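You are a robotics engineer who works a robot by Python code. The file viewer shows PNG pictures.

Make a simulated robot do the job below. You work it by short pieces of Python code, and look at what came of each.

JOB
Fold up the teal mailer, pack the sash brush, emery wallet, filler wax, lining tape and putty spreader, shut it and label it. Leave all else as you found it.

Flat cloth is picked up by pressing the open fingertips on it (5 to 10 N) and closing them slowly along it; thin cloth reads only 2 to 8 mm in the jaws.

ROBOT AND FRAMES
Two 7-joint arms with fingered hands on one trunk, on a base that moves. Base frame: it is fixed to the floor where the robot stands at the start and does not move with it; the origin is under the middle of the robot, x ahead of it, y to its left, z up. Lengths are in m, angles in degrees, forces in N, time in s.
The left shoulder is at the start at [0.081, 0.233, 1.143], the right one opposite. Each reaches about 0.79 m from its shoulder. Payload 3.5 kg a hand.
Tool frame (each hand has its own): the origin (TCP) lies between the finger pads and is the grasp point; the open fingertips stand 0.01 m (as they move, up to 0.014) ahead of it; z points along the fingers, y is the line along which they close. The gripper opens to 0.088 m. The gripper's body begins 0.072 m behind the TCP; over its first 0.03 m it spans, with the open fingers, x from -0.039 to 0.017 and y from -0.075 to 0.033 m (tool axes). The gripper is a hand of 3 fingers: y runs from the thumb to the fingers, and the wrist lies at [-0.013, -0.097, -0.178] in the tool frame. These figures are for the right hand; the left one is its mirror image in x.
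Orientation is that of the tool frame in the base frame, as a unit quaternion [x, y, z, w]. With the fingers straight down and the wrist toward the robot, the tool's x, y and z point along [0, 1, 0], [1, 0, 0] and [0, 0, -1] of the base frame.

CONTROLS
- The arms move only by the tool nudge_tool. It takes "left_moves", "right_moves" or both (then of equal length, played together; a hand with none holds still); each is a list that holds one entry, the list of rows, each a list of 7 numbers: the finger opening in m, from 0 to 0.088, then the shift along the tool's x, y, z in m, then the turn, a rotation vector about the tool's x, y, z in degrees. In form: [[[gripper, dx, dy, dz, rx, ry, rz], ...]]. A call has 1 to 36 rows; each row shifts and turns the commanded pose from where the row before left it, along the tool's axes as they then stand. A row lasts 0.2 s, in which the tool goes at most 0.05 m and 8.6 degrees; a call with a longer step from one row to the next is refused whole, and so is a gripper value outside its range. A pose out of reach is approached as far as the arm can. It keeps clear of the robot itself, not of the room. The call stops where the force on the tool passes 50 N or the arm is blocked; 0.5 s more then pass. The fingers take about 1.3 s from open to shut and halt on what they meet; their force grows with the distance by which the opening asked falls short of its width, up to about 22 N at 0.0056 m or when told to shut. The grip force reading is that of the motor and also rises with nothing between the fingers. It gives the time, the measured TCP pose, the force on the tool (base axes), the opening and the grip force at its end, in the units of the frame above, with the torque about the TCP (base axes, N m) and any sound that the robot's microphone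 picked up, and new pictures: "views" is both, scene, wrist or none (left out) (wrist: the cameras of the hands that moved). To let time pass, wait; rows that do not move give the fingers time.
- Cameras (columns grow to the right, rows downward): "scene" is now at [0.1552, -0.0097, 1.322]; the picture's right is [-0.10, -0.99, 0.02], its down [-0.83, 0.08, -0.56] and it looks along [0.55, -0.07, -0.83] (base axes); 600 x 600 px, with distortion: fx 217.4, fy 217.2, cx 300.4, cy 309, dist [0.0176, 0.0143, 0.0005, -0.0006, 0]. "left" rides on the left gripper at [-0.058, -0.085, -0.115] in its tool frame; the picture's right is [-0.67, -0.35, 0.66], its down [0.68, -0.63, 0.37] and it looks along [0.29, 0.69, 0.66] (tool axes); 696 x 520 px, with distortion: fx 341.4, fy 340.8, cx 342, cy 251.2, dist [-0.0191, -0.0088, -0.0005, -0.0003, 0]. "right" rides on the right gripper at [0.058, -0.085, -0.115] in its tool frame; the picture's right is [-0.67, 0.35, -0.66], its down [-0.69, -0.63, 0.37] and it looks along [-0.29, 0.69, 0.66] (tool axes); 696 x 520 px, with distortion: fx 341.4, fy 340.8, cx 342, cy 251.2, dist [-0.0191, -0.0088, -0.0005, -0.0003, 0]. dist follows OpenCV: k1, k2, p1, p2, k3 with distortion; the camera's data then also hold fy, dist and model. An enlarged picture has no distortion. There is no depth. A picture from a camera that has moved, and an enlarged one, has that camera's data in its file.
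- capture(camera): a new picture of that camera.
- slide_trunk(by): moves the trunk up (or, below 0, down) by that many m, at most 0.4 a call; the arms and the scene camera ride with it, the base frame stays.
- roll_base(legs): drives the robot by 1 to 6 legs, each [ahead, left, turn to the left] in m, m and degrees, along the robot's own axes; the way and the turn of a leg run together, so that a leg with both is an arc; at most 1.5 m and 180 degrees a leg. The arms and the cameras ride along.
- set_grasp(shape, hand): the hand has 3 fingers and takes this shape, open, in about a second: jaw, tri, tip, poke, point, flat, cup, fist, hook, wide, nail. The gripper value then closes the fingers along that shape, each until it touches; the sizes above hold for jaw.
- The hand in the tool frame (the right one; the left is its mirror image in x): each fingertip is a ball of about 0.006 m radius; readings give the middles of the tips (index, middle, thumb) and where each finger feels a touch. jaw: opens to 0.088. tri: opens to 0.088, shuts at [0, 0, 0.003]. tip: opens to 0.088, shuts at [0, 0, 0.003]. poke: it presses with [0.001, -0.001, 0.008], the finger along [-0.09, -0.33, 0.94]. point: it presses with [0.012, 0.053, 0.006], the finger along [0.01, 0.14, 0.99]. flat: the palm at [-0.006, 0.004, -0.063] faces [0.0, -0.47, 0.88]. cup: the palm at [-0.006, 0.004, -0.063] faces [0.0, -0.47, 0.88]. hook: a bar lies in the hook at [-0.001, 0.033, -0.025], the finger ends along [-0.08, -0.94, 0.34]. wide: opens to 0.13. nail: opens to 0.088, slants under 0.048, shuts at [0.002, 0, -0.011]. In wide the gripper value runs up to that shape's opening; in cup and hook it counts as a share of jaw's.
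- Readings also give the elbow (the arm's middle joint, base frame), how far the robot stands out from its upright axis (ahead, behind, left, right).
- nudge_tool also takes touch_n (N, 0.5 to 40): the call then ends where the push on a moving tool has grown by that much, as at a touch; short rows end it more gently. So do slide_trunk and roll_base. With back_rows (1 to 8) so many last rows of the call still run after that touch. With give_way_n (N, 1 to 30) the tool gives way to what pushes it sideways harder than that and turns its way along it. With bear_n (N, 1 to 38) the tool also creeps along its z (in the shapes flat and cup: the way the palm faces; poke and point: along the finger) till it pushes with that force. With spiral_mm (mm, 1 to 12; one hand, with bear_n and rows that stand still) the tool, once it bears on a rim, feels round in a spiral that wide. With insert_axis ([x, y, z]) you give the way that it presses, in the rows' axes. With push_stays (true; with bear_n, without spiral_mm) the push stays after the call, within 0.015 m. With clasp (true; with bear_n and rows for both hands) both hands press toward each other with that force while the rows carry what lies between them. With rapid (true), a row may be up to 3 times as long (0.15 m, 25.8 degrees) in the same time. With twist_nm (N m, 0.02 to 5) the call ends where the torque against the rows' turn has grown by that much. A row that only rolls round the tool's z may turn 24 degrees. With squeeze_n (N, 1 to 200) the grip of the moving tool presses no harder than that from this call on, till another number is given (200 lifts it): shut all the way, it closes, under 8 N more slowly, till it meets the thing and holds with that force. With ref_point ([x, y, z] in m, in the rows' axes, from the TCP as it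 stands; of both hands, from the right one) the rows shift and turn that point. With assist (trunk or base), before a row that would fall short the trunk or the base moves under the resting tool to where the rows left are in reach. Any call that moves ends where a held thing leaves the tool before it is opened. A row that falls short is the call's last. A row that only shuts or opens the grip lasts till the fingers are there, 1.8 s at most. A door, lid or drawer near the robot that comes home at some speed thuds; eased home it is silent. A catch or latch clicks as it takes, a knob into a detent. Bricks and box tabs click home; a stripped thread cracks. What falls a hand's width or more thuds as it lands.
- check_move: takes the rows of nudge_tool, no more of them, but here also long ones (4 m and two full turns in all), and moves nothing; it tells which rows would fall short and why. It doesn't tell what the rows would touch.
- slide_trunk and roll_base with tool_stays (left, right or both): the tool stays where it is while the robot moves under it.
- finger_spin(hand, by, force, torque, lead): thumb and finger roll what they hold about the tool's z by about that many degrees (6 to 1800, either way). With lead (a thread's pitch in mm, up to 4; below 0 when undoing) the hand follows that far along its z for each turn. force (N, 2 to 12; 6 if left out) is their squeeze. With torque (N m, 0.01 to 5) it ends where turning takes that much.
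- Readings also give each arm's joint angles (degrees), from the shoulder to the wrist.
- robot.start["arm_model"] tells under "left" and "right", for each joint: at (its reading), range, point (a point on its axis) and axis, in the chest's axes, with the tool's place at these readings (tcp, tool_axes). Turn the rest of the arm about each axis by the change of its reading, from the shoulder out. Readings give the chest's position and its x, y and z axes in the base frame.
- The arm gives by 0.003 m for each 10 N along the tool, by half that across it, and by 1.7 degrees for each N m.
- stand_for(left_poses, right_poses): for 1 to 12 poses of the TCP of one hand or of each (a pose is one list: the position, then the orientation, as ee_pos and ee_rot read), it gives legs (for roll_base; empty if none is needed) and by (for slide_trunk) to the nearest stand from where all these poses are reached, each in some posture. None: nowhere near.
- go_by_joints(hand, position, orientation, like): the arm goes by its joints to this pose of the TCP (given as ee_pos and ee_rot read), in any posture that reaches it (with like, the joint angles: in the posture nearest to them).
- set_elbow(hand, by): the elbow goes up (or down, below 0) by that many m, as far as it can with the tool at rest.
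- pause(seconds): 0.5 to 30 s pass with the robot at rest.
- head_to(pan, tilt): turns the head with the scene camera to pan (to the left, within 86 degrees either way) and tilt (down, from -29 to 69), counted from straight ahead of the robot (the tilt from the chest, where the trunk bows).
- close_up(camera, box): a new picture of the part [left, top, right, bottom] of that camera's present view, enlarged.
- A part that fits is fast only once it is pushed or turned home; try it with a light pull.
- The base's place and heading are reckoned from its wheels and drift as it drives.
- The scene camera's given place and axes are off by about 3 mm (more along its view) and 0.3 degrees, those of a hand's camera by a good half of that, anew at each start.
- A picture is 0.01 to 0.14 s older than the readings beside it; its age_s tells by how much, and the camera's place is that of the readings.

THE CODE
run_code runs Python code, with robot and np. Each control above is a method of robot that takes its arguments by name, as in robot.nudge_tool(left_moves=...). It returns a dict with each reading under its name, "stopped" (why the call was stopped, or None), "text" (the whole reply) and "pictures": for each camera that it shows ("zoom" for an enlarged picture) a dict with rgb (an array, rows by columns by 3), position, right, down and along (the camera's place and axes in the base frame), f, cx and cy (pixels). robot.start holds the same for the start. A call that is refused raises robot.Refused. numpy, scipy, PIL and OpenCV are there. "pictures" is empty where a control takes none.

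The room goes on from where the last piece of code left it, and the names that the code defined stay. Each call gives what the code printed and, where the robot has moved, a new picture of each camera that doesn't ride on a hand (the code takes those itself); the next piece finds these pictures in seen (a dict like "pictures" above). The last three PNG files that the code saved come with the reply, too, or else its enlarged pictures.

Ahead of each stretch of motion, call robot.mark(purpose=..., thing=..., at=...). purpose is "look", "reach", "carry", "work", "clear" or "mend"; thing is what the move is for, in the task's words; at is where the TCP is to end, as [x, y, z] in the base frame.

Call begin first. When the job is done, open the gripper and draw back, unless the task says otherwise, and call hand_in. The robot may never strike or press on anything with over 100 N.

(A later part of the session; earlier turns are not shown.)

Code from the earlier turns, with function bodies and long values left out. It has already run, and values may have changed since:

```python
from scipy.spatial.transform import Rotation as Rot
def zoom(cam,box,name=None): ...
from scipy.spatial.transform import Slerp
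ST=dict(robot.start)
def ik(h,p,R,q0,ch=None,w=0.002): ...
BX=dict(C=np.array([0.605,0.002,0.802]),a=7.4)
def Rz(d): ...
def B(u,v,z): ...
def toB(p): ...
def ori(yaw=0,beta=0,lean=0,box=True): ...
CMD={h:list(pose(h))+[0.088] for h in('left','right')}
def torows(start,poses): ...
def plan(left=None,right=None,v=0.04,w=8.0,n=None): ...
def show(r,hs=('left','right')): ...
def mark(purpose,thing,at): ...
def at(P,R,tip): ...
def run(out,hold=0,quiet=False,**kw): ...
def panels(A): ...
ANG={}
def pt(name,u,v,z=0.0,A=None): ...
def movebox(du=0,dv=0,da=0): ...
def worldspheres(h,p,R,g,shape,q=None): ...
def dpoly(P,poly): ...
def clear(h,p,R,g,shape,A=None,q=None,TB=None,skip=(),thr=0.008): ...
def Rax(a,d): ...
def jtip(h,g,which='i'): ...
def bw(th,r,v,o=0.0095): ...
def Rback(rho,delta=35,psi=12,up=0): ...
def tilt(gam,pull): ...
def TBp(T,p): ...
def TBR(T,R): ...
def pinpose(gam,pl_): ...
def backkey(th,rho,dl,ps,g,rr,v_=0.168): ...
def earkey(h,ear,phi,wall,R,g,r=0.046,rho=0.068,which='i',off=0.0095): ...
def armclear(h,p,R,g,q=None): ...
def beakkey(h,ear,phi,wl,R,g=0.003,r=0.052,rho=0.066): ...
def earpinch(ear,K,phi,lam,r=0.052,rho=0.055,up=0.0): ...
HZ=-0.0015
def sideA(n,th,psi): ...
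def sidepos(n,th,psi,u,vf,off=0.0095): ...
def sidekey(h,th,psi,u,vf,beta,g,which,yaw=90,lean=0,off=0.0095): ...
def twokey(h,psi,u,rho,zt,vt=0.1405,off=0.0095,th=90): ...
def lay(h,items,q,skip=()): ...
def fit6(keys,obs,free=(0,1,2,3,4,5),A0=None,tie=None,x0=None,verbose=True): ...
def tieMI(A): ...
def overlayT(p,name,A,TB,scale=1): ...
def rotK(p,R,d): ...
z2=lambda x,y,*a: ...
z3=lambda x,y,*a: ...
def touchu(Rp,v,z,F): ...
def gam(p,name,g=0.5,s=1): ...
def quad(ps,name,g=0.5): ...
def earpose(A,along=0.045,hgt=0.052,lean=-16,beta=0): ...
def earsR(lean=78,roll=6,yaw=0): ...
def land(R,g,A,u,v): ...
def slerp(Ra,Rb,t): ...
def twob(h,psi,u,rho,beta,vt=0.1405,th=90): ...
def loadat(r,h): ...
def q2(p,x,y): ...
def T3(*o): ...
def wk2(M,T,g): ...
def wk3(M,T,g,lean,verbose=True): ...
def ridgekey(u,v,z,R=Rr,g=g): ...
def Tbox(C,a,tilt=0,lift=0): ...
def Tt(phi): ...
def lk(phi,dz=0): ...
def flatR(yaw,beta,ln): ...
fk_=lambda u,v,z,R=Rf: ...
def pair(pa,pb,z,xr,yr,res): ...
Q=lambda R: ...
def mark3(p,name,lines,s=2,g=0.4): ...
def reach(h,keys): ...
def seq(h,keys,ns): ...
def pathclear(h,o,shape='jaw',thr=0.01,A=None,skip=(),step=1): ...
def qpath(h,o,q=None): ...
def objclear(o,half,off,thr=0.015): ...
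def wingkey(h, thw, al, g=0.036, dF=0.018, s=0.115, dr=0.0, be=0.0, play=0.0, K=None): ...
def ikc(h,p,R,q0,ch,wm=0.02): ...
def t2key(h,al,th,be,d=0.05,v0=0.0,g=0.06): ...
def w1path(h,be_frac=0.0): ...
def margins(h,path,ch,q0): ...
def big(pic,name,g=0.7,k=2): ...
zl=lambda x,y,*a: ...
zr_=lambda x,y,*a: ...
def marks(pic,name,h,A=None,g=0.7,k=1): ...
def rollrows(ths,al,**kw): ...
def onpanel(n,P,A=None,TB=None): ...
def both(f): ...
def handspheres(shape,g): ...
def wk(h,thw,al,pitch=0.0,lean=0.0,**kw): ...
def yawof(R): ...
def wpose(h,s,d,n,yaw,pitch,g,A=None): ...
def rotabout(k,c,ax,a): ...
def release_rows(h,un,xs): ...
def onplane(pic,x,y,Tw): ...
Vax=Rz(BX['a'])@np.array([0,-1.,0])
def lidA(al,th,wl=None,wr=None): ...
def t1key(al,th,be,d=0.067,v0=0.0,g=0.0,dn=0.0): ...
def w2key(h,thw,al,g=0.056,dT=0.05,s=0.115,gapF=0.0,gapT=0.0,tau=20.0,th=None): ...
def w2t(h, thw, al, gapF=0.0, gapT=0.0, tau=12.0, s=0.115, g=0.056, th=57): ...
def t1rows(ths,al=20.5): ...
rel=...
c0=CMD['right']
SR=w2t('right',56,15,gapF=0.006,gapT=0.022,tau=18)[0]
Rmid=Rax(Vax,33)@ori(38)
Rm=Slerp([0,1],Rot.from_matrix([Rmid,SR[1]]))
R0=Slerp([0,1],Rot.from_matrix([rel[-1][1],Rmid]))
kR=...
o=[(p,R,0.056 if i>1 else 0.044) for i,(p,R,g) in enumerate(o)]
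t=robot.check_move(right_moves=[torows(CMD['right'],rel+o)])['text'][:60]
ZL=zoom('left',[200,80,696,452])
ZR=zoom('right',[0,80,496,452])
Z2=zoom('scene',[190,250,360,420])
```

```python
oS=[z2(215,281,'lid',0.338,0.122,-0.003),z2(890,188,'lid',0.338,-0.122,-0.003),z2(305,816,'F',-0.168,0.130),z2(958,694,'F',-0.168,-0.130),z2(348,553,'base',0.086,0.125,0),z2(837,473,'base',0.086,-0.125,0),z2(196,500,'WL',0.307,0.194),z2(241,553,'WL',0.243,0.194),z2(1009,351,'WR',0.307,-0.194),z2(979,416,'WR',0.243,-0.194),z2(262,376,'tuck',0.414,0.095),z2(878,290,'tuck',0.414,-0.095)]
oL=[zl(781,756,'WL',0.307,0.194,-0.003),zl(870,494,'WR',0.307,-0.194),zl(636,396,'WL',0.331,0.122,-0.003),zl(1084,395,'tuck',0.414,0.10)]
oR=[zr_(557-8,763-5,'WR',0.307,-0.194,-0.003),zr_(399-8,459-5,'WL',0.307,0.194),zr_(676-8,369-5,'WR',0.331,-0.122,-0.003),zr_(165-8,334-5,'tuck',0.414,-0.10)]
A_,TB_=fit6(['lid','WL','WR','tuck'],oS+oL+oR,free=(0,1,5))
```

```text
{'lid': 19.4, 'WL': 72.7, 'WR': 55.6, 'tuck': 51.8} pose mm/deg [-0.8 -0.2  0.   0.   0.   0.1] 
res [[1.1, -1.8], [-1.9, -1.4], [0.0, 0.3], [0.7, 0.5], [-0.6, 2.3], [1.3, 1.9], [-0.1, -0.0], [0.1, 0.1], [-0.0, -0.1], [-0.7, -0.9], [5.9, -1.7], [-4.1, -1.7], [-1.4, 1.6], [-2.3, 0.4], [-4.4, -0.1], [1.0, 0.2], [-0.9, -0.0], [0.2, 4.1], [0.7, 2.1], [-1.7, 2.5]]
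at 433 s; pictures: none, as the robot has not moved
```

```python
movebox(-0.0005,-0.0002,0.05); ANG.update(lid=19.4,WL=72.7,WR=55.6,tuck=52.0)
Hc=B(*pt('K',0.168,0,HZ)); Vax=Rz(BX['a'])@np.array([0,-1.,0]); AL0=17.8
TAU={'left':12,'right':18}
def W(h,thw,al,**kw): return w2t(h,thw,al,tau=TAU[h],th=52,**kw)
# lateral thumb travel is the same fraction on both sides
def push(h):
    w0=ANG['W'+h[0].upper()]
    K=[W(h,w0,AL0,gapF=0.006,gapT=0.016)[0],W(h,w0,AL0,gapF=0.006,gapT=0.004)[0]]
    ths={'left':(73,74,77,82,88,94),'right':(60,67,74,81,88,94)}[h]
    for t,gf in zip(ths,(0.006,0.006,0.005,0.004,0.003,0.002)): K.append(W(h,t,AL0,gapF=gf)[0])
    return K
o=both(push)
for h in o:
    rw=np.array(torows(CMD[h],o[h])); print(h,np.linalg.norm(rw[:,1:4],axis=1).round(3),np.linalg.norm(rw[:,4:],axis=1).round(1))
    pathclear(h,o[h],thr=0.004,skip=(('ttip','WL'),('ttip','WR'),('tmid','WL'),('tmid','WR'),('tprox','WL'),('tprox','WR')))
    q=np.array(ST[h+'_joint angles'])
    for al in(18,30,42,54,58):
        (p,R,g),A=W(h,93,al); q,e1,e2=ik(h,p,R,q); print('  ',al,toB(p).round(3),q.round(),round(e1,4),clear(h,p,R,g,'jaw',A=A,q=q,thr=0.012)[:7])
```

```text
box {'C': array([ 0.6097, -0.0003,  0.803 ]), 'a': np.float64(-6.785818638182064)}
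left [0.035 0.013 0.004 0.001 0.003 0.004 0.005 0.005] [3.2 0.  0.  0.  0.  0.  0.  0. ]
left 6 [0.662 0.11  0.987] [(3.1, 'itip', 'lid')] 0.0
left 7 [0.66  0.105 0.986] [(2.1, 'itip', 'lid'), (3.9, 'mtip', 'lid')] 0.0
left q end [ 63.  58. -88.  75.   8.  54. 100.]
   18 [0.035 0.112 0.182] [ 62.  58. -88.  76.   8.  54. 100.] 0.0 [(-0.7, 'ttip', 'WL'), (0.0, 'itip', 'lid'), (1.9, 'mtip', 'lid'), (6.3, 'imid', 'lid'), (8.7, 'mmid', 'lid')]
   30 [0.015 0.112 0.169] [ 56.  59. -82.  81.   8.  51.  86.] 0.0 [(-0.7, 'ttip', 'WL'), (0.0, 'itip', 'lid'), (1.9, 'mtip', 'lid'), (6.3, 'imid', 'lid'), (8.7, 'mmid', 'lid')]
   42 [-0.002  0.112  0.151] [ 49.  59. -76.  83.   7.  50.  72.] 0.0 [(-0.7, 'ttip', 'WL'), (0.0, 'itip', 'lid'), (1.9, 'mtip', 'lid'), (6.3, 'imid', 'lid'), (8.7, 'mmid', 'lid')]
   54 [-0.015  0.112  0.131] [ 43.  57. -71.  83.   4.  52.  58.] 0.0 [(-0.7, 'ttip', 'WL'), (0.0, 'itip', 'lid'), (1.9, 'mtip', 'lid'), (6.3, 'imid', 'lid'), (8.7, 'mmid', 'lid'), (11.3, 'wrist', 'label')]
   58 [-0.019  0.112  0.123] [ 41.  56. -70.  82.   2.  53.  53.] 0.0 [(-0.7, 'ttip', 'WL'), (0.0, 'itip', 'lid'), (1.9, 'mtip', 'lid'), (2.6, 'wrist', 'label'), (6.3, 'imid', 'lid'), (8.0, 'ttip', 'ML'), (8.7, 'mmid', 'lid')]
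right [0.02  0.015 0.01  0.007 0.006 0.006 0.006 0.005] [2.8 0.  0.  0.  0.  0.  0.  0. ]
right 5 [ 0.634 -0.126  0.987] [(3.8, 'itip', 'lid')] 0.0
right 6 [ 0.634 -0.12   0.987] [(2.8, 'itip', 'lid')] 0.0
right 7 [ 0.634 -0.115  0.986] [(1.8, 'itip', 'lid')] 0.0
right q end [ 71.  45. -94.  60.  -2.  64. 103.]
   18 [ 0.035 -0.112  0.183] [ 71.  46. -93.  60.  -2.  63. 103.] 0.0 [(-0.7, 'ttip', 'WR'), (-0.2, 'itip', 'lid'), (2.3, 'mtip', 'lid'), (5.9, 'imid', 'lid'), (9.1, 'mmid', 'lid')]
   30 [ 0.015 -0.112  0.169] [ 65.  49. -87.  68.  -1.  58.  90.] 0.0 [(-0.7, 'ttip', 'WR'), (-0.2, 'itip', 'lid'), (2.3, 'mtip', 'lid'), (5.9, 'imid', 'lid'), (9.1, 'mmid', 'lid')]
   42 [-0.002 -0.112  0.151] [ 58.  50. -81.  72.  -2.  56.  75.] 0.0 [(-0.7, 'ttip', 'WR'), (-0.2, 'itip', 'lid'), (2.3, 'mtip', 'lid'), (5.9, 'imid', 'lid'), (9.1, 'mmid', 'lid')]
   54 [-0.015 -0.112  0.131] [ 52.  49. -76.  73.  -4.  58.  61.] 0.0 [(-0.7, 'ttip', 'WR'), (-0.2, 'itip', 'lid'), (2.3, 'mtip', 'lid'), (5.9, 'imid', 'lid'), (9.1, 'mmid', 'lid')]
   58 [-0.019 -0.112  0.123] [ 50.  49. -75.  72.  -5.  59.  56.] 0.0 [(-0.7, 'ttip', 'WR'), (-0.2, 'itip', 'lid'), (2.3, 'mtip', 'lid'), (5.9, 'imid', 'lid'), (8.0, 'ttip', 'MR'), (9.1, 'mmid', 'lid'), (9.5, 'ttip', 'IR')]
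at 433 s; pictures: none, as the robot has not moved
```

```python
TAU={'left':24,'right':22}
def push(h):
    w0=ANG['W'+h[0].upper()]
    K=plan(**{h:[W(h,w0,AL0,gapF=0.006,gapT=0.004)[0]]},n=3)[h]
    ths={'left':(73,74,77,82,88,94),'right':(60,67,74,81,88,94)}[h]
    for t,gf in zip(ths,(0.006,0.006,0.005,0.004,0.003,0.002)): K.append(W(h,t,AL0,gapF=gf)[0])
    return [(p,R,0.056) for p,R,g in K]
o=both(push)
for h in o:
    q=np.array(ST[h+'_joint angles'])
    for al in(18,52):
        (p,R,g),A=W(h,93,al); q,e1,e2=ik(h,p,R,q); print('  ',al,toB(p).round(3),q.round(),round(e1,4),clear(h,p,R,g,'jaw',A=A,q=q,thr=0.025,skip=('lid','WL','WR'))[:7])
t=robot.check_move(left_moves=[torows(CMD['left'],o['left'])],right_moves=[torows(CMD['right'],o['right'])])['text'][:100]; print(t)
if t.startswith('every'):
    mark('work','teal mailer lid wings',o['right'][-1][0])
    r=run(o)
    ANG.update(WL=93,WR=93)
    ZL=zoom('left',[200,80,696,452]); ZR=zoom('right',[0,80,496,452]); Z2=zoom('scene',[190,250,360,420])
    marks(ZL,'zl.png','left',k=1); marks(ZR,'zr.png','right',k=1); marks(Z2,'z2.png',None,k=2)
```

```text
18 [0.035 0.112 0.183] [ 65.  63. -88.  86.   9.  37. 102.] 0.0 []
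   52 [-0.014  0.112  0.134] [ 35.  60. -60.  95.   4.  32.  60.] 0.0 [(20.9, 'ttip', 'ML'), (22.4, 'ttip', 'IL'), (22.7, 'ttip', 'OL')]
   18 [ 0.035 -0.112  0.183] [ 72.  48. -94.  65.  -2.  57. 104.] 0.0 []
   52 [-0.014 -0.112  0.134] [ 51.  51. -74.  77.  -3.  51.  63.] 0.0 [(20.9, 'ttip', 'MR'), (22.4, 'ttip', 'IR'), (22.7, 'ttip', 'OR')]
every row is in reach
left fingertips at the last pose, as now bent (base frame): [[0.683, 0.082, 0.
  left err mm [0.8 0.3 1.2] cmd-target [ 0.3 -0.1  0.2] deg 0.67
  right err mm [-0.1 -0.1  1.5] cmd-target [-0.2  0.1  0.3] deg 0.49
t 435.1 stopped: None
  left pos [0.6607, 0.1055, 0.9877] box [0.0381 0.1111 0.1847] F [0.6 2.7 0.6] gap 0.056 gf 0.0 q [65.5, 63.6, -88.0, 86.6, 9.5, 36.4, 101.8] elb [0.4783, 0.4739, 1.1957]
  right pos [0.6336, -0.1148, 0.988] box [ 0.0372 -0.1109  0.185 ] F [ 1.  -2.4 -0.9] gap 0.0563 gf 0.0 q [72.3, 48.4, -93.4, 65.8, -1.8, 56.8, 104.9] elb [0.3481, -0.3603, 1.1815]
  > left_touch: [-, -, [-0.0013, -0.0321, 0.0068]]
  > right_touch: [-, -, [0.0009, -0.0319, 0.0061]]
  > left joints allow a turn about the tool's z of: [70.0, -60.0]
  > right joints allow a turn about the tool's z of: [60.0, -30.0]
at 435 s; pictures: scene, zl.png, zr.png, z2.png
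```

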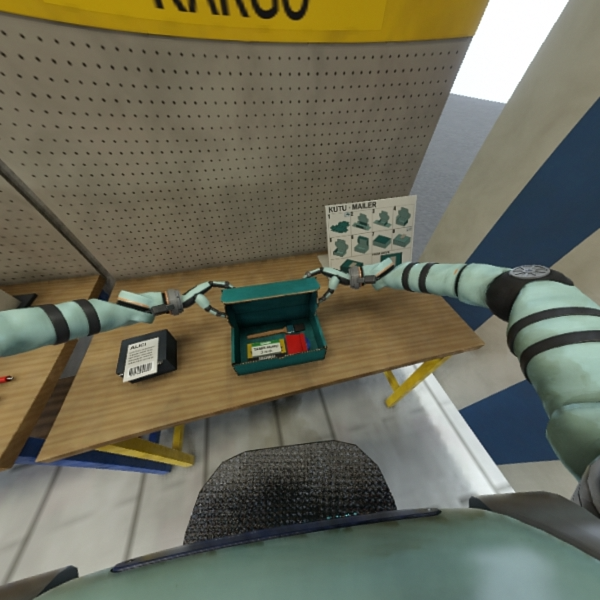

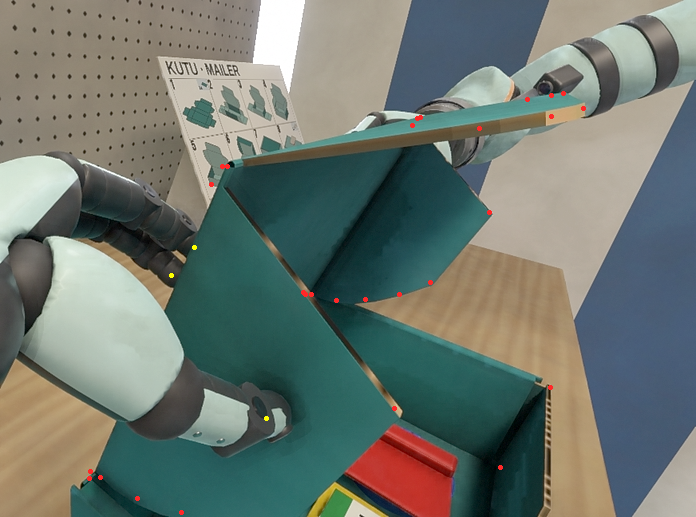

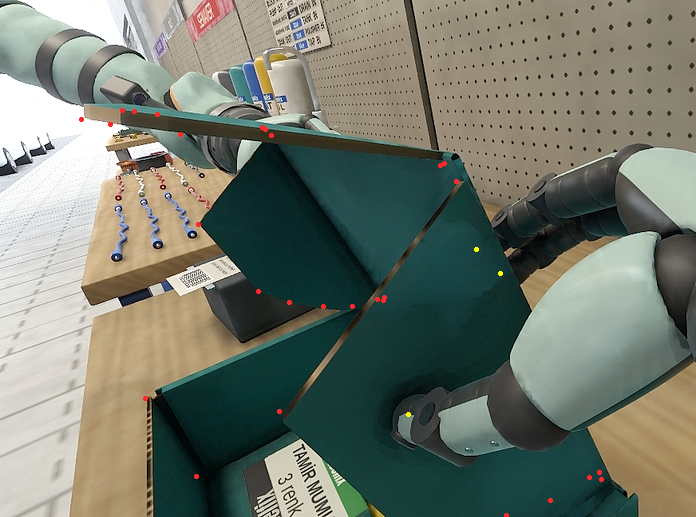

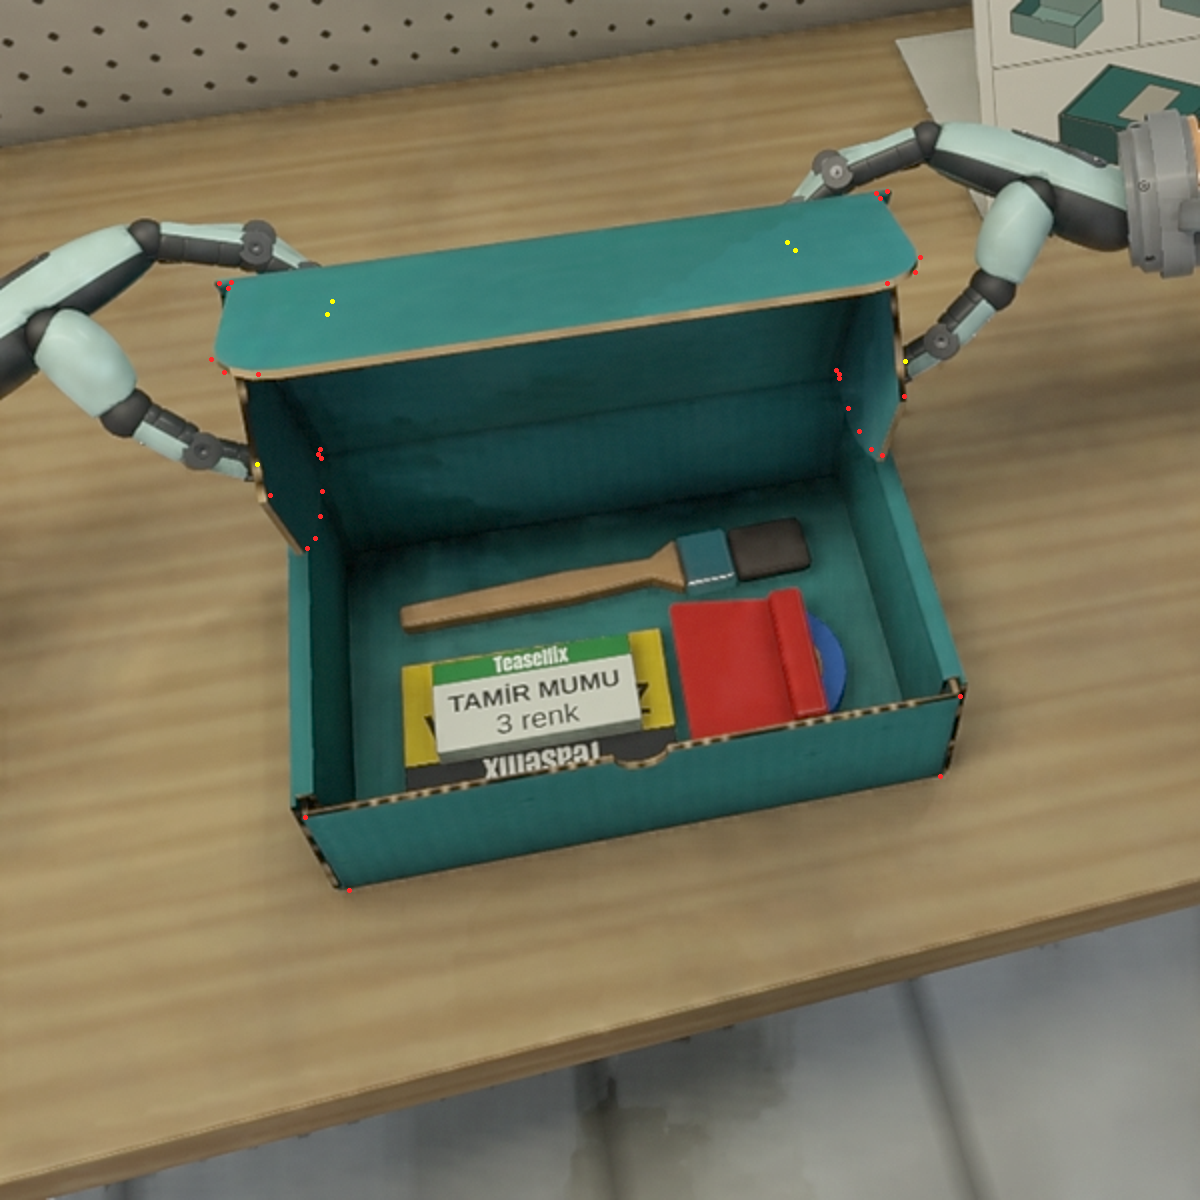

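```python
o=both(lambda h:[W(h,96,AL0+1,gapF=0.001)[0]]+[W(h,96,a)[0] for a in(22,26,30,34,38)])
mark('work','teal mailer lid',W('right',96,52)[0][0])
r=run(o)
ANG.update(lidA(37,52,94,94))
ZL=zoom('left',[200,80,696,452]); ZR=zoom('right',[0,80,496,452]); Z2=zoom('scene',[190,250,360,420])
marks(ZL,'zl.png','left',k=1); marks(ZR,'zr.png','right',k=1); marks(Z2,'z2.png',None,k=2)
```

```text
left err mm [ 2.4 -0.  -0.2] cmd-target [ 0.6 -0.3 -0.2] deg 0.46
  right err mm [ 1.4 -0.1  1.6] cmd-target [-0.3 -0.1  0.2] deg 0.39
t 436.7 stopped: None
  left pos [0.6278, 0.1072, 0.9605] box [0.0052 0.1089 0.1575] F [0.4 0.9 2.1] gap 0.0584 gf 1.2 q [47.4, 63.7, -71.2, 94.6, 10.3, 29.9, 75.8] elb [0.4415, 0.4983, 1.1408]
  right pos [0.6011, -0.1091, 0.9623] box [ 0.0043 -0.109   0.1593] F [ 0.6 -0.6  1.7] gap 0.0568 gf 4.8 q [59.9, 52.5, -81.5, 77.0, -0.7, 48.5, 81.1] elb [0.3025, -0.3831, 1.1431]
  > left_touch: [[-0.006, 0.0301, 0.0065], -, [-0.0031, -0.0313, 0.008]]
  > right_touch: [[0.0057, 0.0293, 0.0057], -, [0.0024, -0.0302, 0.0075]]
  > left joints allow a turn about the tool's z of: [360.0, -170.0]
  > right joints allow a turn about the tool's z of: [90.0, -60.0]
at 437 s; pictures: scene, zl.png, zr.png, z2.png
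```

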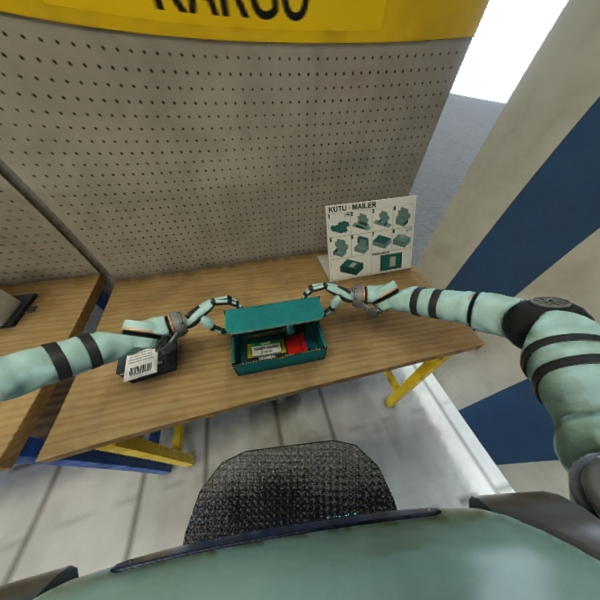

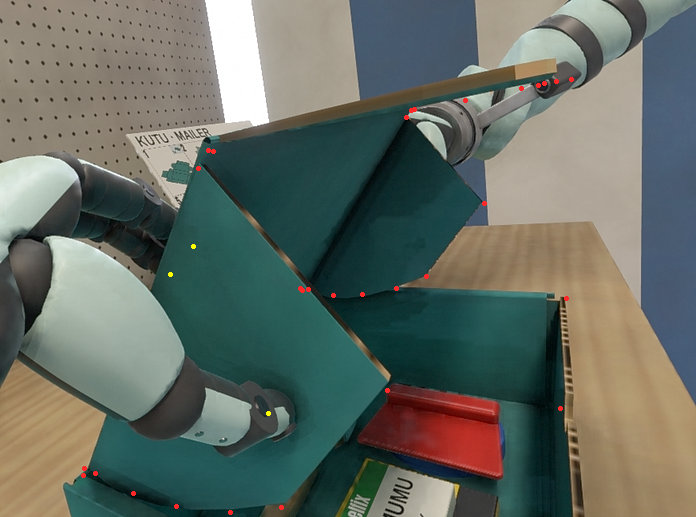

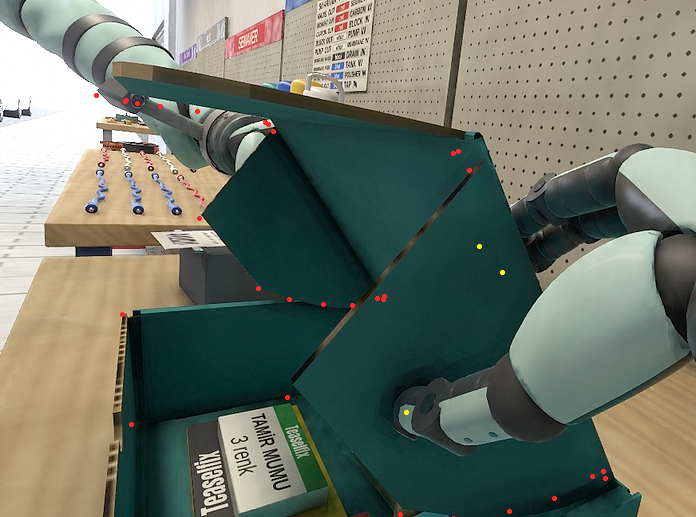

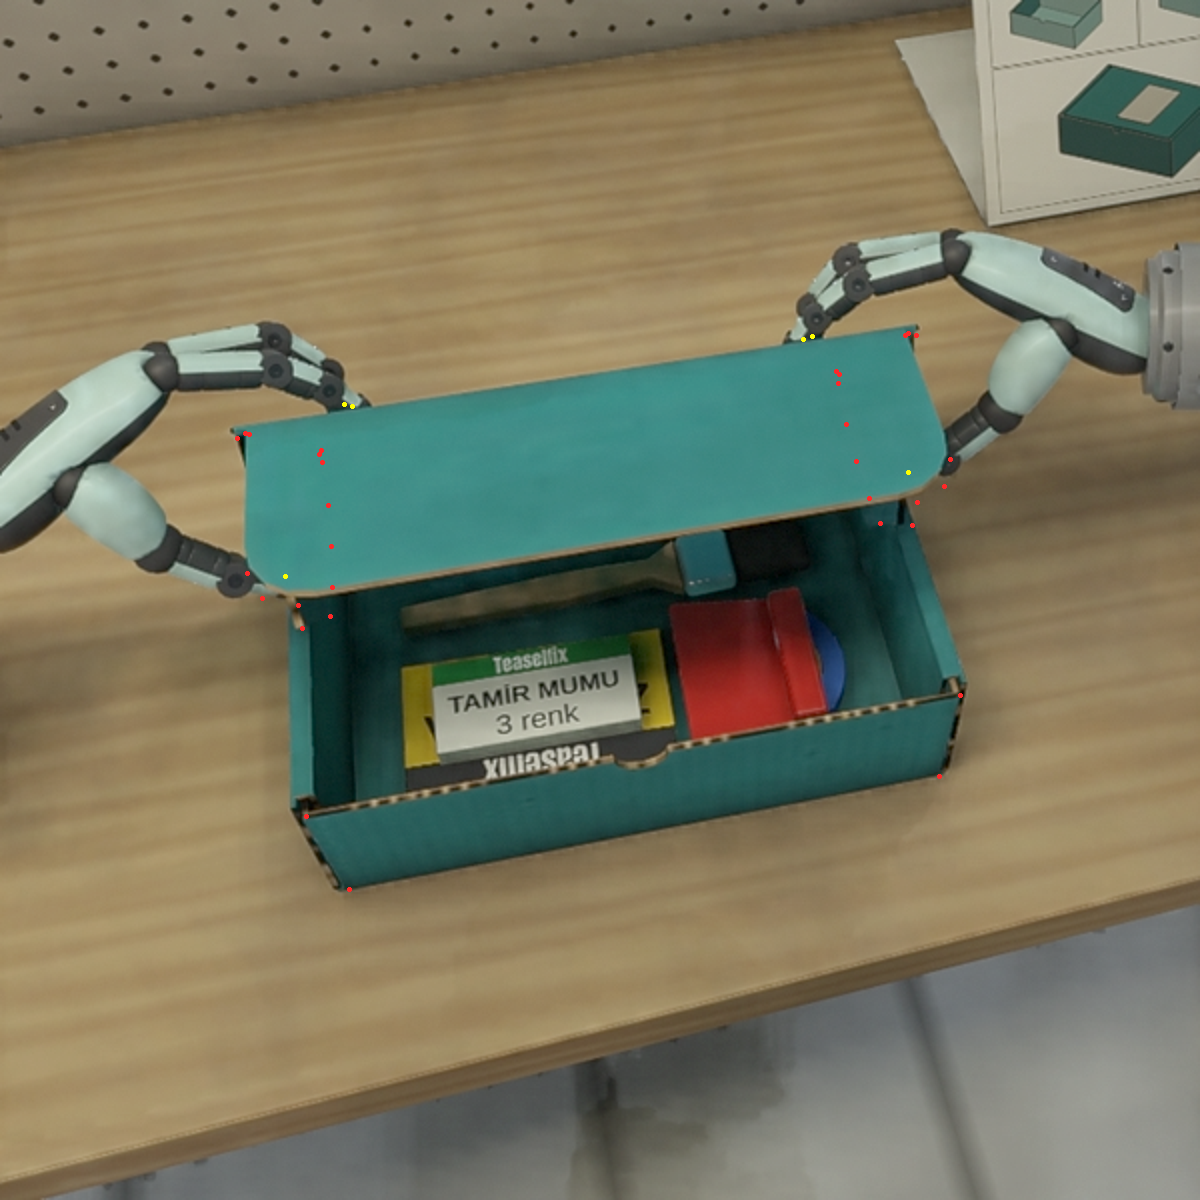

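```python
o=both(lambda h:[W(h,95,a)[0] for a in(42,46,50,54)])
r=run(o)
ANG.update(lidA(52,52,93,93))
ZL=zoom('left',[200,80,696,452]); ZR=zoom('right',[0,80,496,452]); Z2=zoom('scene',[190,250,360,420])
marks(ZL,'zl.png','left',k=2); marks(ZR,'zr.png','right',k=2); marks(Z2,'z2.png',None,k=2)
```

```text
left err mm [1.  1.3 0. ] cmd-target [ 0.9  0.3 -0.1] deg 0.62
  right err mm [ 0.7 -0.4  0.7] cmd-target [-0.1 -0.1  0.9] deg 0.25
t 438.2 stopped: None
  left pos [0.6085, 0.1117, 0.9338] box [-0.0145  0.1111  0.1308] F [-0.3  0.7  1.5] gap 0.0505 gf 0.1 q [33.8, 59.5, -59.8, 95.0, 6.5, 32.3, 55.2] elb [0.4095, 0.5061, 1.094]
  right pos [0.582, -0.108, 0.9344] box [-0.0148 -0.1102  0.1314] F [-0.6 -1.2  0.5] gap 0.0555 gf 0.9 q [49.6, 51.2, -73.0, 78.4, -3.2, 50.1, 60.8] elb [0.2757, -0.3863, 1.1058]
  > left_touch: [[-0.006, 0.0277, 0.0052], -, [-0.0018, -0.0297, 0.0071]]
  > right_touch: [[0.0069, 0.028, 0.0062], -, [0.0006, -0.0312, 0.0061]]
  > left joints allow a turn about the tool's z of: [260.0, -130.0]
  > right joints allow a turn about the tool's z of: [190.0, -360.0]
at 438 s; pictures: scene, zl.png, zr.png, z2.png
```

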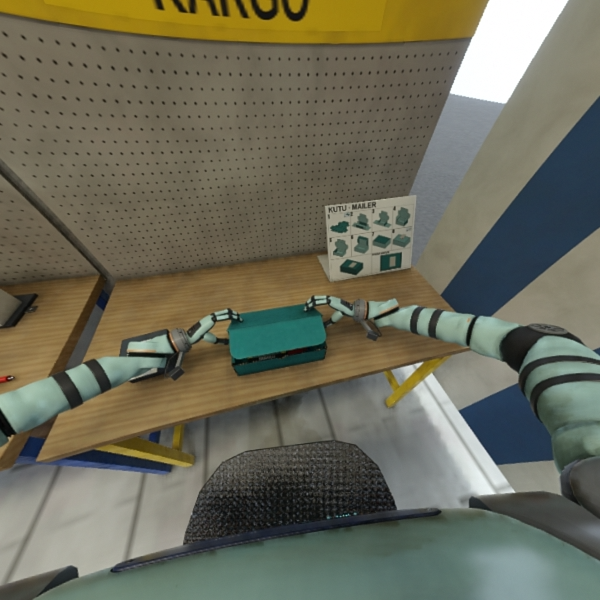

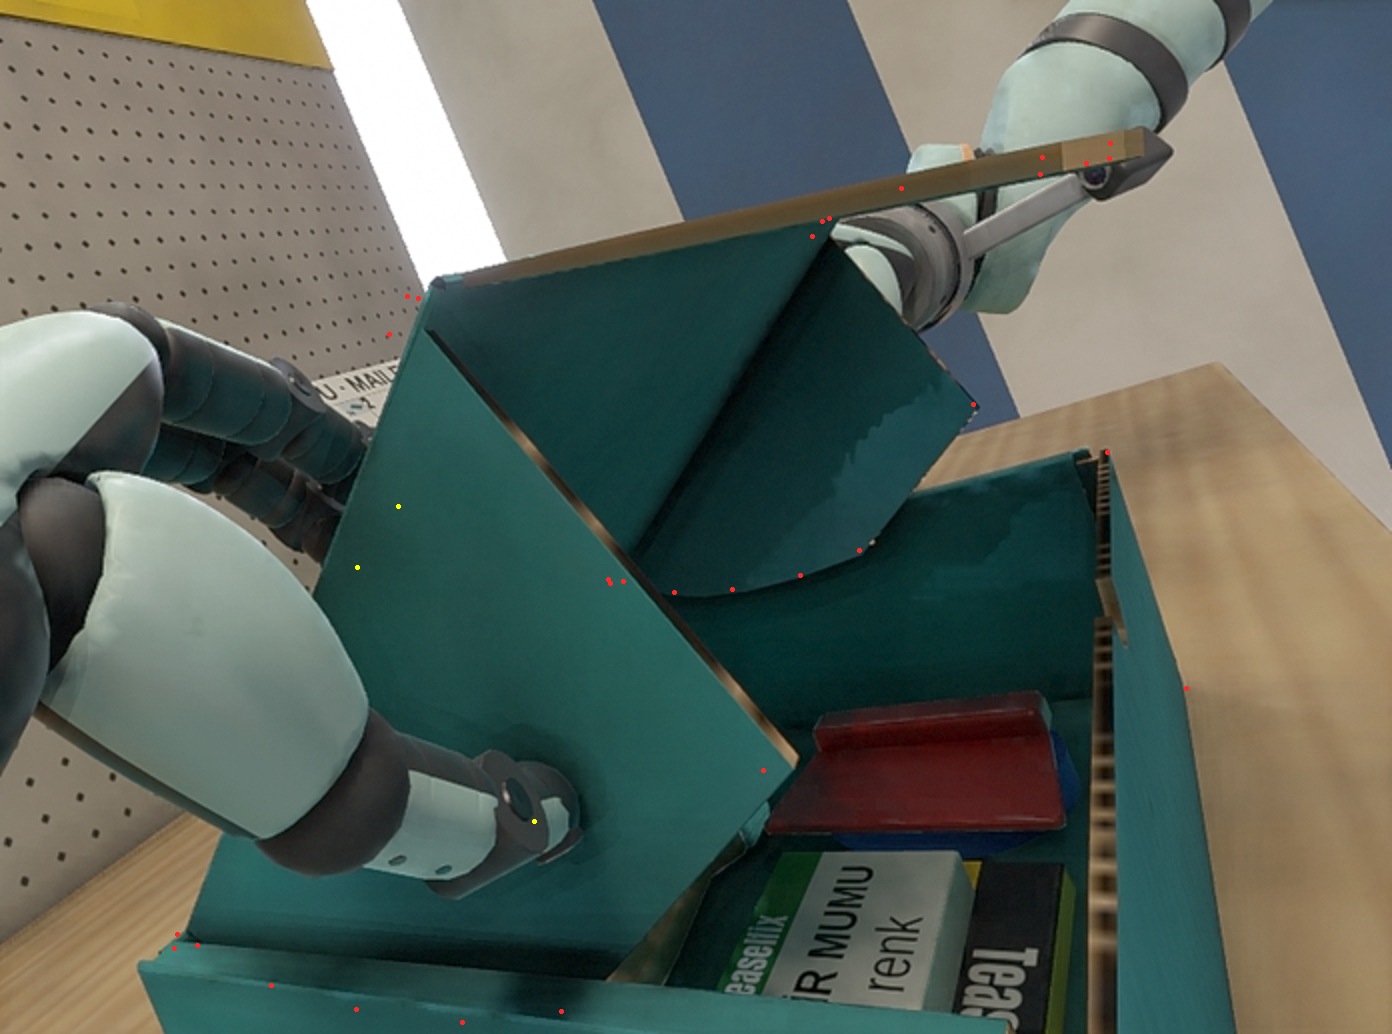

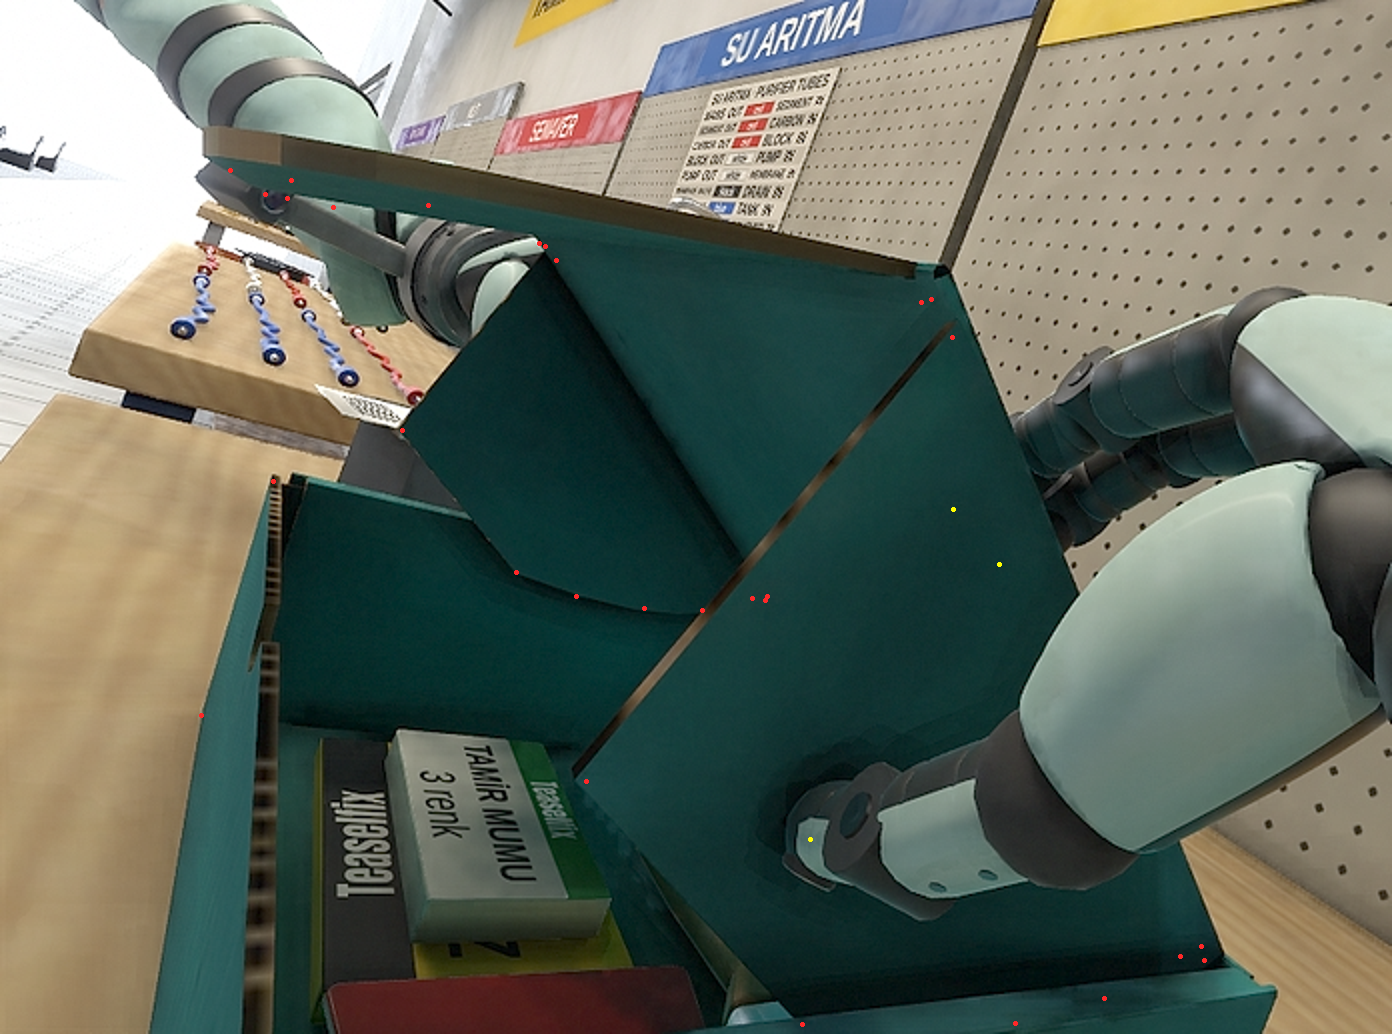

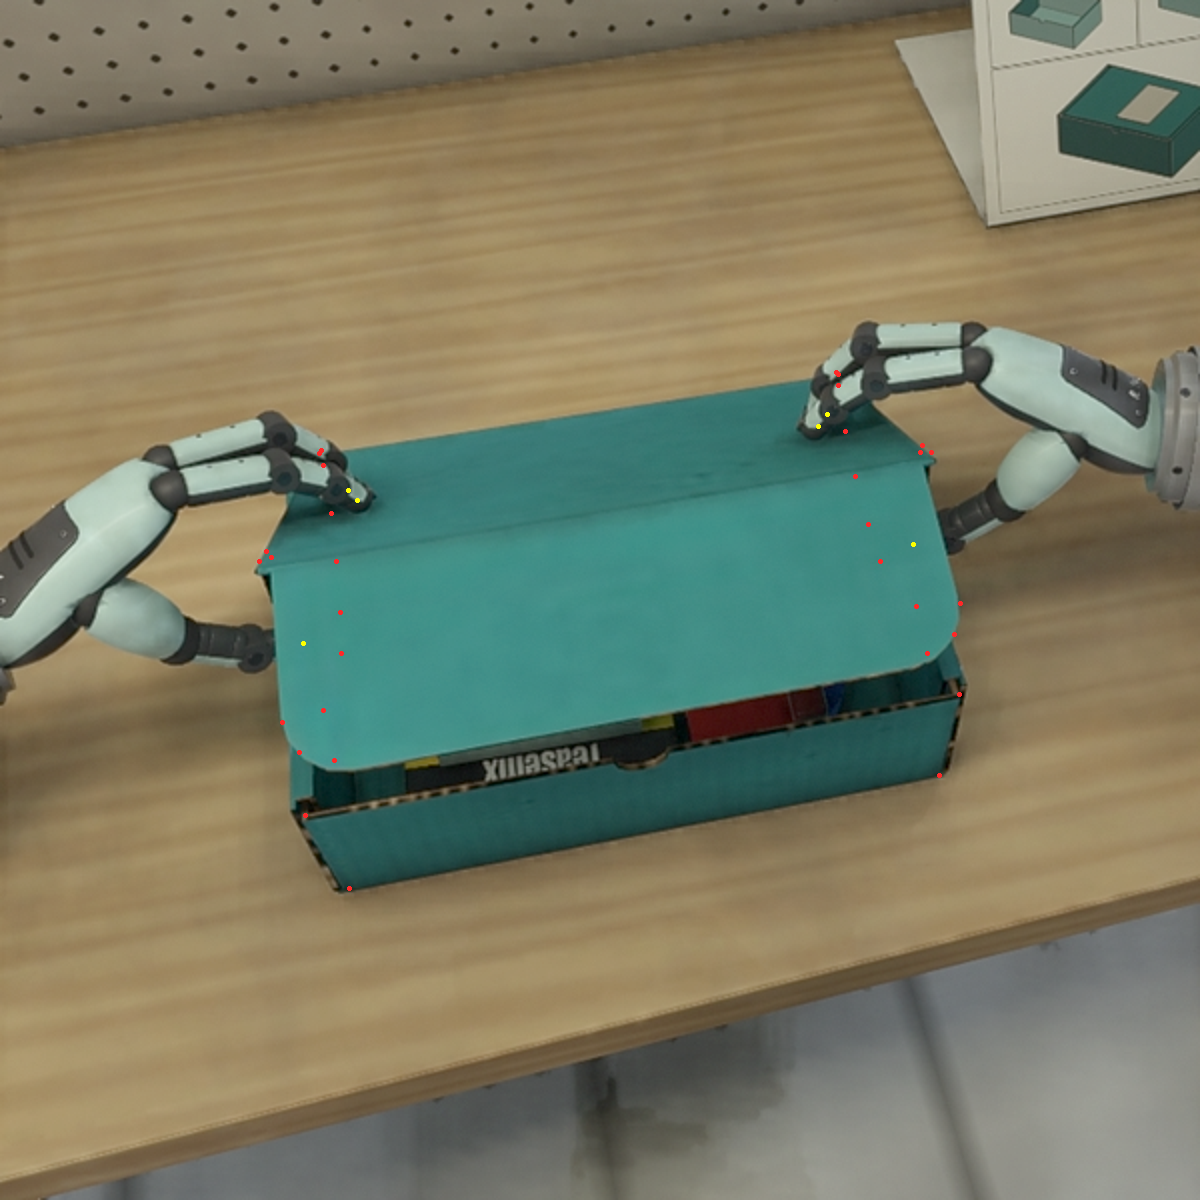

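```python
print('HZ',HZ)
oS=[z2(255,573,'lid',0.338,0.122,-0.003),z2(936,459,'lid',0.338,-0.122,-0.003),z2(305,817,'F',-0.168,0.130),z2(958,695,'F',-0.168,-0.130),z2(345,771,'tuck',0.414,0.095,-0.003),z2(915,667,'tuck',0.414,-0.095,-0.003)]
oL=[zl(799,759,'WL',0.307,0.194),zl(979,406,'WR',0.307,-0.194),zl(426,329,'WL',0.331,0.122,-0.003),zl(1143,155,'tuck',0.414,0.095),zl(1141,127,'tuck',0.414,0.095,-0.003),zl(871,544,'WR',0.244,-0.194),zl(1101,452,'F',-0.168,-0.130),zl(1187,688,'base',-0.0895,-0.130,-0.003)]
oR=[zr_(572-8,774-5,'WR',0.307,-0.194),zr_(402-8,429-5,'WL',0.307,0.194),zr_(958-8,324-5,'WR',0.331,-0.122,-0.003),zr_(203-8,155-5,'tuck',0.414,-0.095),zr_(515-8,572-5,'WL',0.244,0.194),zr_(280-8,476-5,'F',-0.168,0.130)]
A_,TB_=fit6(['lid','WL','WR','tuck','F'],oS+oL+oR,free=(0,1,5))
A2,TB2=fit6(['lid','WL','WR','tuck','F'],oS+oL,free=(0,1,5))
A=dict(A_)
Fi=pt('F',-0.168,0,0,A); Hb=pt('K',0.168,0,HZ,A); print('front inner top',Fi,'hinge',Hb,np.linalg.norm(Fi-Hb))
for th in(90,94,98,102,106):
    A['tuck']=th
    for al in np.arange(55,75,0.25):
        A['lid']=al+90-A['K']; P=pt('tuck',0.414,0,-0.003,A)
        if P[2]<Fi[2]: print(th,al,'gap mm',round((P[0]-Fi[0])*1000,1)); break
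```

```text
HZ -0.0015
{'lid': 53.6, 'WL': 94.6, 'WR': 93.7, 'tuck': 53.7, 'F': 89.1} pose mm/deg [-3.2  0.4  0.   0.   0.   0.2] 
res [[0.6, -4.2], [-1.6, -3.2], [-0.1, -0.9], [0.0, -1.2], [3.6, -2.0], [-1.8, -1.4], [-0.7, 0.1], [1.0, -1.8], [-4.3, -0.2], [1.4, -0.9], [1.5, -1.2], [-1.9, 2.1], [1.4, -0.2], [11.1, 0.7], [-0.4, 0.9], [-1.5, 1.2], [-0.5, 1.8], [0.5, 4.4], [-0.1, 1.6], [-0.3, 3.5]]
{'lid': 55.6, 'WL': 101.3, 'WR': 78.8, 'tuck': 48.9, 'F': 86.2} pose mm/deg [0.9 0.2 0.  0.  0.  0.3] 
res [[2.1, -1.9], [-2.0, -1.0], [0.3, -0.7], [0.3, -1.4], [4.1, -1.3], [-1.5, -0.9], [-0.7, -0.1], [0.2, 0.2], [-2.7, 4.2], [2.7, -0.0], [2.6, -0.2], [-2.7, -0.3], [1.2, -0.1], [3.5, 1.3]]
front inner top [-0.0873  0.      0.079 ] hinge [0.0897 0.     0.079 ] 0.17702214091100782
90 66.25 gap mm -10.6
94 65.5 gap mm -5.7
98 65.0 gap mm -0.7
102 64.5 gap mm 4.4
106 64.0 gap mm 9.6
at 438 s; pictures: none, as the robot has not moved
```

```python
movebox(-0.0015,0.0003,0.2); ANG.update(lid=54.5,WL=94,WR=90,tuck=52.0,F=87.5)
Hc=B(*pt('K',0.168,0,HZ)); Vax=Rz(BX['a'])@np.array([0,-1.,0]); AL1=52.9
G2=0.064
def t2key(al,th,be,d=0.060,gap=0.0,v0=0.0,g=G2):
    A=lidA(al,th); P=B(*pt('tuck',0.338+d,v0,-0.0092-gap,A)); R=ori(0,be)
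    return (at(P,R,jtip('right',g,'t')),R,g),A
for be in(24,27,30):
    (p,R,g),A=t2key(AL1,104,be); print(be,toB(p).round(3),clear('right',p,R,g,'jaw',A=A,thr=0.008),armclear('right',p,R,g))
S2=t2key(AL1,52,12,d=0.064,gap=0.012)[0]; print(toB(S2[0]))
p0,R0,_=CMD['right']; nl=Rz(BX['a'])@(-panels(ANG)['lid'][:3,2])
Rm=Slerp([0,1],Rot.from_matrix([R0,S2[1]]))
kR=[(p0+0.010*Vax+0.008*nl,R0,0.056),(B(-0.02,-0.145,0.175),Rm(0.18).as_matrix(),G2),(B(-0.04,-0.11,0.215),Rm(0.5).as_matrix(),G2),(S2[0]+[0,0,0.02]+0.02*Vax,Rm(0.9).as_matrix(),G2),S2]
o=seq('right',[kR[:1],kR[1:]],[2,14]); o=[(p,R,0.056 if i<2 else G2) for i,(p,R,g) in enumerate(o)]
print(len(o)); pathclear('right',o,thr=0.012); Qs,em=qpath('right',o); print(Qs.round())
print([armclear('right',p,R,g,q) for (p,R,g),q in list(zip(o,Qs))[-4:]])
print(robot.check_move(right_moves=[torows(CMD['right'],o)])['text'][:100])
```

```text
box {'C': array([0.6083, 0.0002, 0.803 ]), 'a': np.float64(-6.585818638182064)}
24 [-0.042 -0.     0.146] [(-2.4, 'itip', 'lid'), (-2.0, 'mtip', 'lid'), (-0.5, 'ttip', 'tuck'), (3.3, 'imid', 'lid'), (4.2, 'mmid', 'lid')] (0.074, 'itip', 'itip')
27 [-0.043  0.     0.148] [(-0.5, 'itip', 'lid'), (-0.5, 'ttip', 'tuck'), (-0.0, 'mtip', 'lid'), (4.6, 'imid', 'lid'), (5.5, 'mmid', 'lid')] (0.075, 'itip', 'itip')
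30 [-0.044 -0.     0.149] [(-0.5, 'ttip', 'tuck'), (1.2, 'itip', 'lid'), (1.7, 'mtip', 'lid'), (5.7, 'imid', 'lid'), (6.7, 'mmid', 'lid')] (0.076, 'itip', 'itip')
[-0.0759  0.      0.1933]
16
right 0 [ 0.583 -0.113  0.938] [(0.2, 'ttip', 'WR'), (2.8, 'itip', 'lid'), (6.0, 'mtip', 'lid'), (8.7, 'imid', 'lid')] 0.0
right 1 [ 0.585 -0.118  0.941] [(5.2, 'ttip', 'WR'), (6.8, 'itip', 'lid'), (10.0, 'mtip', 'lid')] 0.0
right 15 [0.533 0.009 0.996] [(10.7, 'mtip', 'lid'), (10.9, 'itip', 'lid'), (11.0, 'mtip', 'tuck'), (11.2, 'itip', 'tuck')] 0.0
right q end [  71.   29.  -76.  123.   65. -123.  137.]
[[  50.   51.  -73.   77.   -4.   52.   61.]
 [  51.   52.  -73.   77.   -4.   52.   61.]
 [  51.   58.  -73.   86.   -0.   43.   65.]
 [  51.   63.  -72.   93.    4.   33.   69.]
 [  51.   67.  -71.  101.    7.   22.   73.]
 [  52.   70.  -71.  108.   11.   10.   77.]
 [  54.   71.  -71.  114.   16.   -2.   81.]
 [  56.   71.  -71.  120.   20.  -15.   86.]
 [  58.   69.  -71.  124.   24.  -28.   90.]
 [  59.   67.  -71.  128.   28.  -42.   95.]
 [  61.   62.  -71.  131.   33.  -57.  101.]
 [  63.   56.  -72.  133.   38.  -73.  107.]
 [  66.   50.  -73.  133.   45.  -88.  115.]
 [  68.   43.  -73.  131.   53. -102.  123.]
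 [  71.   36.  -74.  128.   60. -114.  130.]
 [  71.   29.  -76.  123.   65. -123.  137.]]
[(0.136, 'itip', 'itip'), (0.124, 'itip', 'itip'), (0.111, 'itip', 'itip'), (0.092, 'itip', 'itip')]
every row is in reach
right fingertips at the last pose, as now bent (base frame): [[0.566, 0.01, 1.
at 438 s; pictures: scene
```

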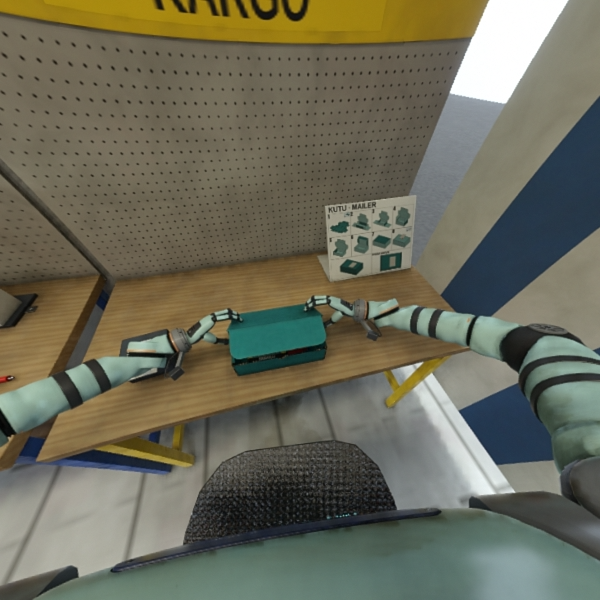

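```python
def fgap(al,th,be,d):
    (p,R,g),A=t2key(al,th,be,d=d); c=clear('right',p,R,g,'jaw',A=A,thr=0.05)
    return min(x[0] for x in c if x[1] in('itip','mtip','imid','mmid'))
for th in(52,65,80,92,104):
    d=np.interp(th,[52,104],[0.064,0.060]); print(th,[fgap(AL1,th,be,d) for be in(12,17,22,27)])
S2=t2key(AL1,52,20,d=0.064,gap=0.012)[0]
Rm=Slerp([0,1],Rot.from_matrix([R0,S2[1]]))
kR=[(p0+0.010*Vax+0.008*nl,R0,0.056),(B(-0.02,-0.145,0.175),Rm(0.18).as_matrix(),G2),(B(-0.04,-0.11,0.215),Rm(0.5).as_matrix(),G2),(S2[0]+[0,0,0.02]+0.02*Vax,Rm(0.9).as_matrix(),G2),S2]
o=seq('right',[kR[:1],kR[1:]],[2,14]); o=[(p,R,0.056 if i<2 else G2) for i,(p,R,g) in enumerate(o)]
pathclear('right',o[2:],thr=0.012)
t=robot.check_move(right_moves=[torows(CMD['right'],o)])['text'][:100]; print(t)
if t.startswith('every'):
    mark('reach','teal mailer tuck flap',S2[0])
    r=run({'right':o},hold=1); show(r,('left',))
    ZL=zoom('left',[200,30,696,402]); Z2=zoom('scene',[190,250,360,420])
    marks(ZL,'zl.png','right',k=2); marks(Z2,'z2.png',None,k=1)
```

```text
52 [2.8, 7.0, 11.6, 16.7]
65 [-5.3, -1.2, 2.5, 5.7]
80 [-5.0, -6.5, -3.2, 0.0]
92 [-4.9, -6.5, -4.8, -1.6]
104 [-4.5, -6.5, -3.7, -0.5]
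right 6 [ 0.556 -0.105  1.018] [(11.6, 'ttip', 'tuck')] 0.0
right 13 [0.531 0.009 1.001] [(11.5, 'ttip', 'tuck')] 0.0
right q end [  50.   21.  -63.  125.   44. -131.  120.]
every row is in reach
right fingertips at the last pose, as now bent (base frame): [[0.563, 0.011, 1
  right err mm [0.3 1.9 1. ] cmd-target [-0.4  0.1  0.1] deg 0.32
t 442.6 stopped: None
  right pos [0.5318, 0.0109, 1.0023] box [-0.0772  0.0019  0.1993] F [ 0.5 -0.   0.8] gap 0.0664 gf 0.2 q [49.5, 20.2, -61.7, 125.5, 44.7, -132.1, 119.3] elb [0.3343, -0.2507, 1.0363]
  > left_touch: [[-0.0064, 0.0287, 0.0052], -, [-0.0017, -0.0305, 0.0068]]
  > right joints allow a turn about the tool's z of: [40.0, -330.0]
t 442.6 stopped: None
  left pos [0.6081, 0.112, 0.9345] box [-0.013   0.1111  0.1315] F [-0.   0.3  1.5] gap 0.052 gf 0.2 q [33.9, 59.6, -59.8, 95.2, 6.6, 32.1, 55.4] elb [0.4074, 0.5054, 1.0917]
  > left_touch: [[-0.0064, 0.0287, 0.0052], -, [-0.0017, -0.0305, 0.0068]]
  > right joints allow a turn about the tool's z of: [40.0, -330.0]
at 443 s; pictures: scene, zl.png, z2.png
```

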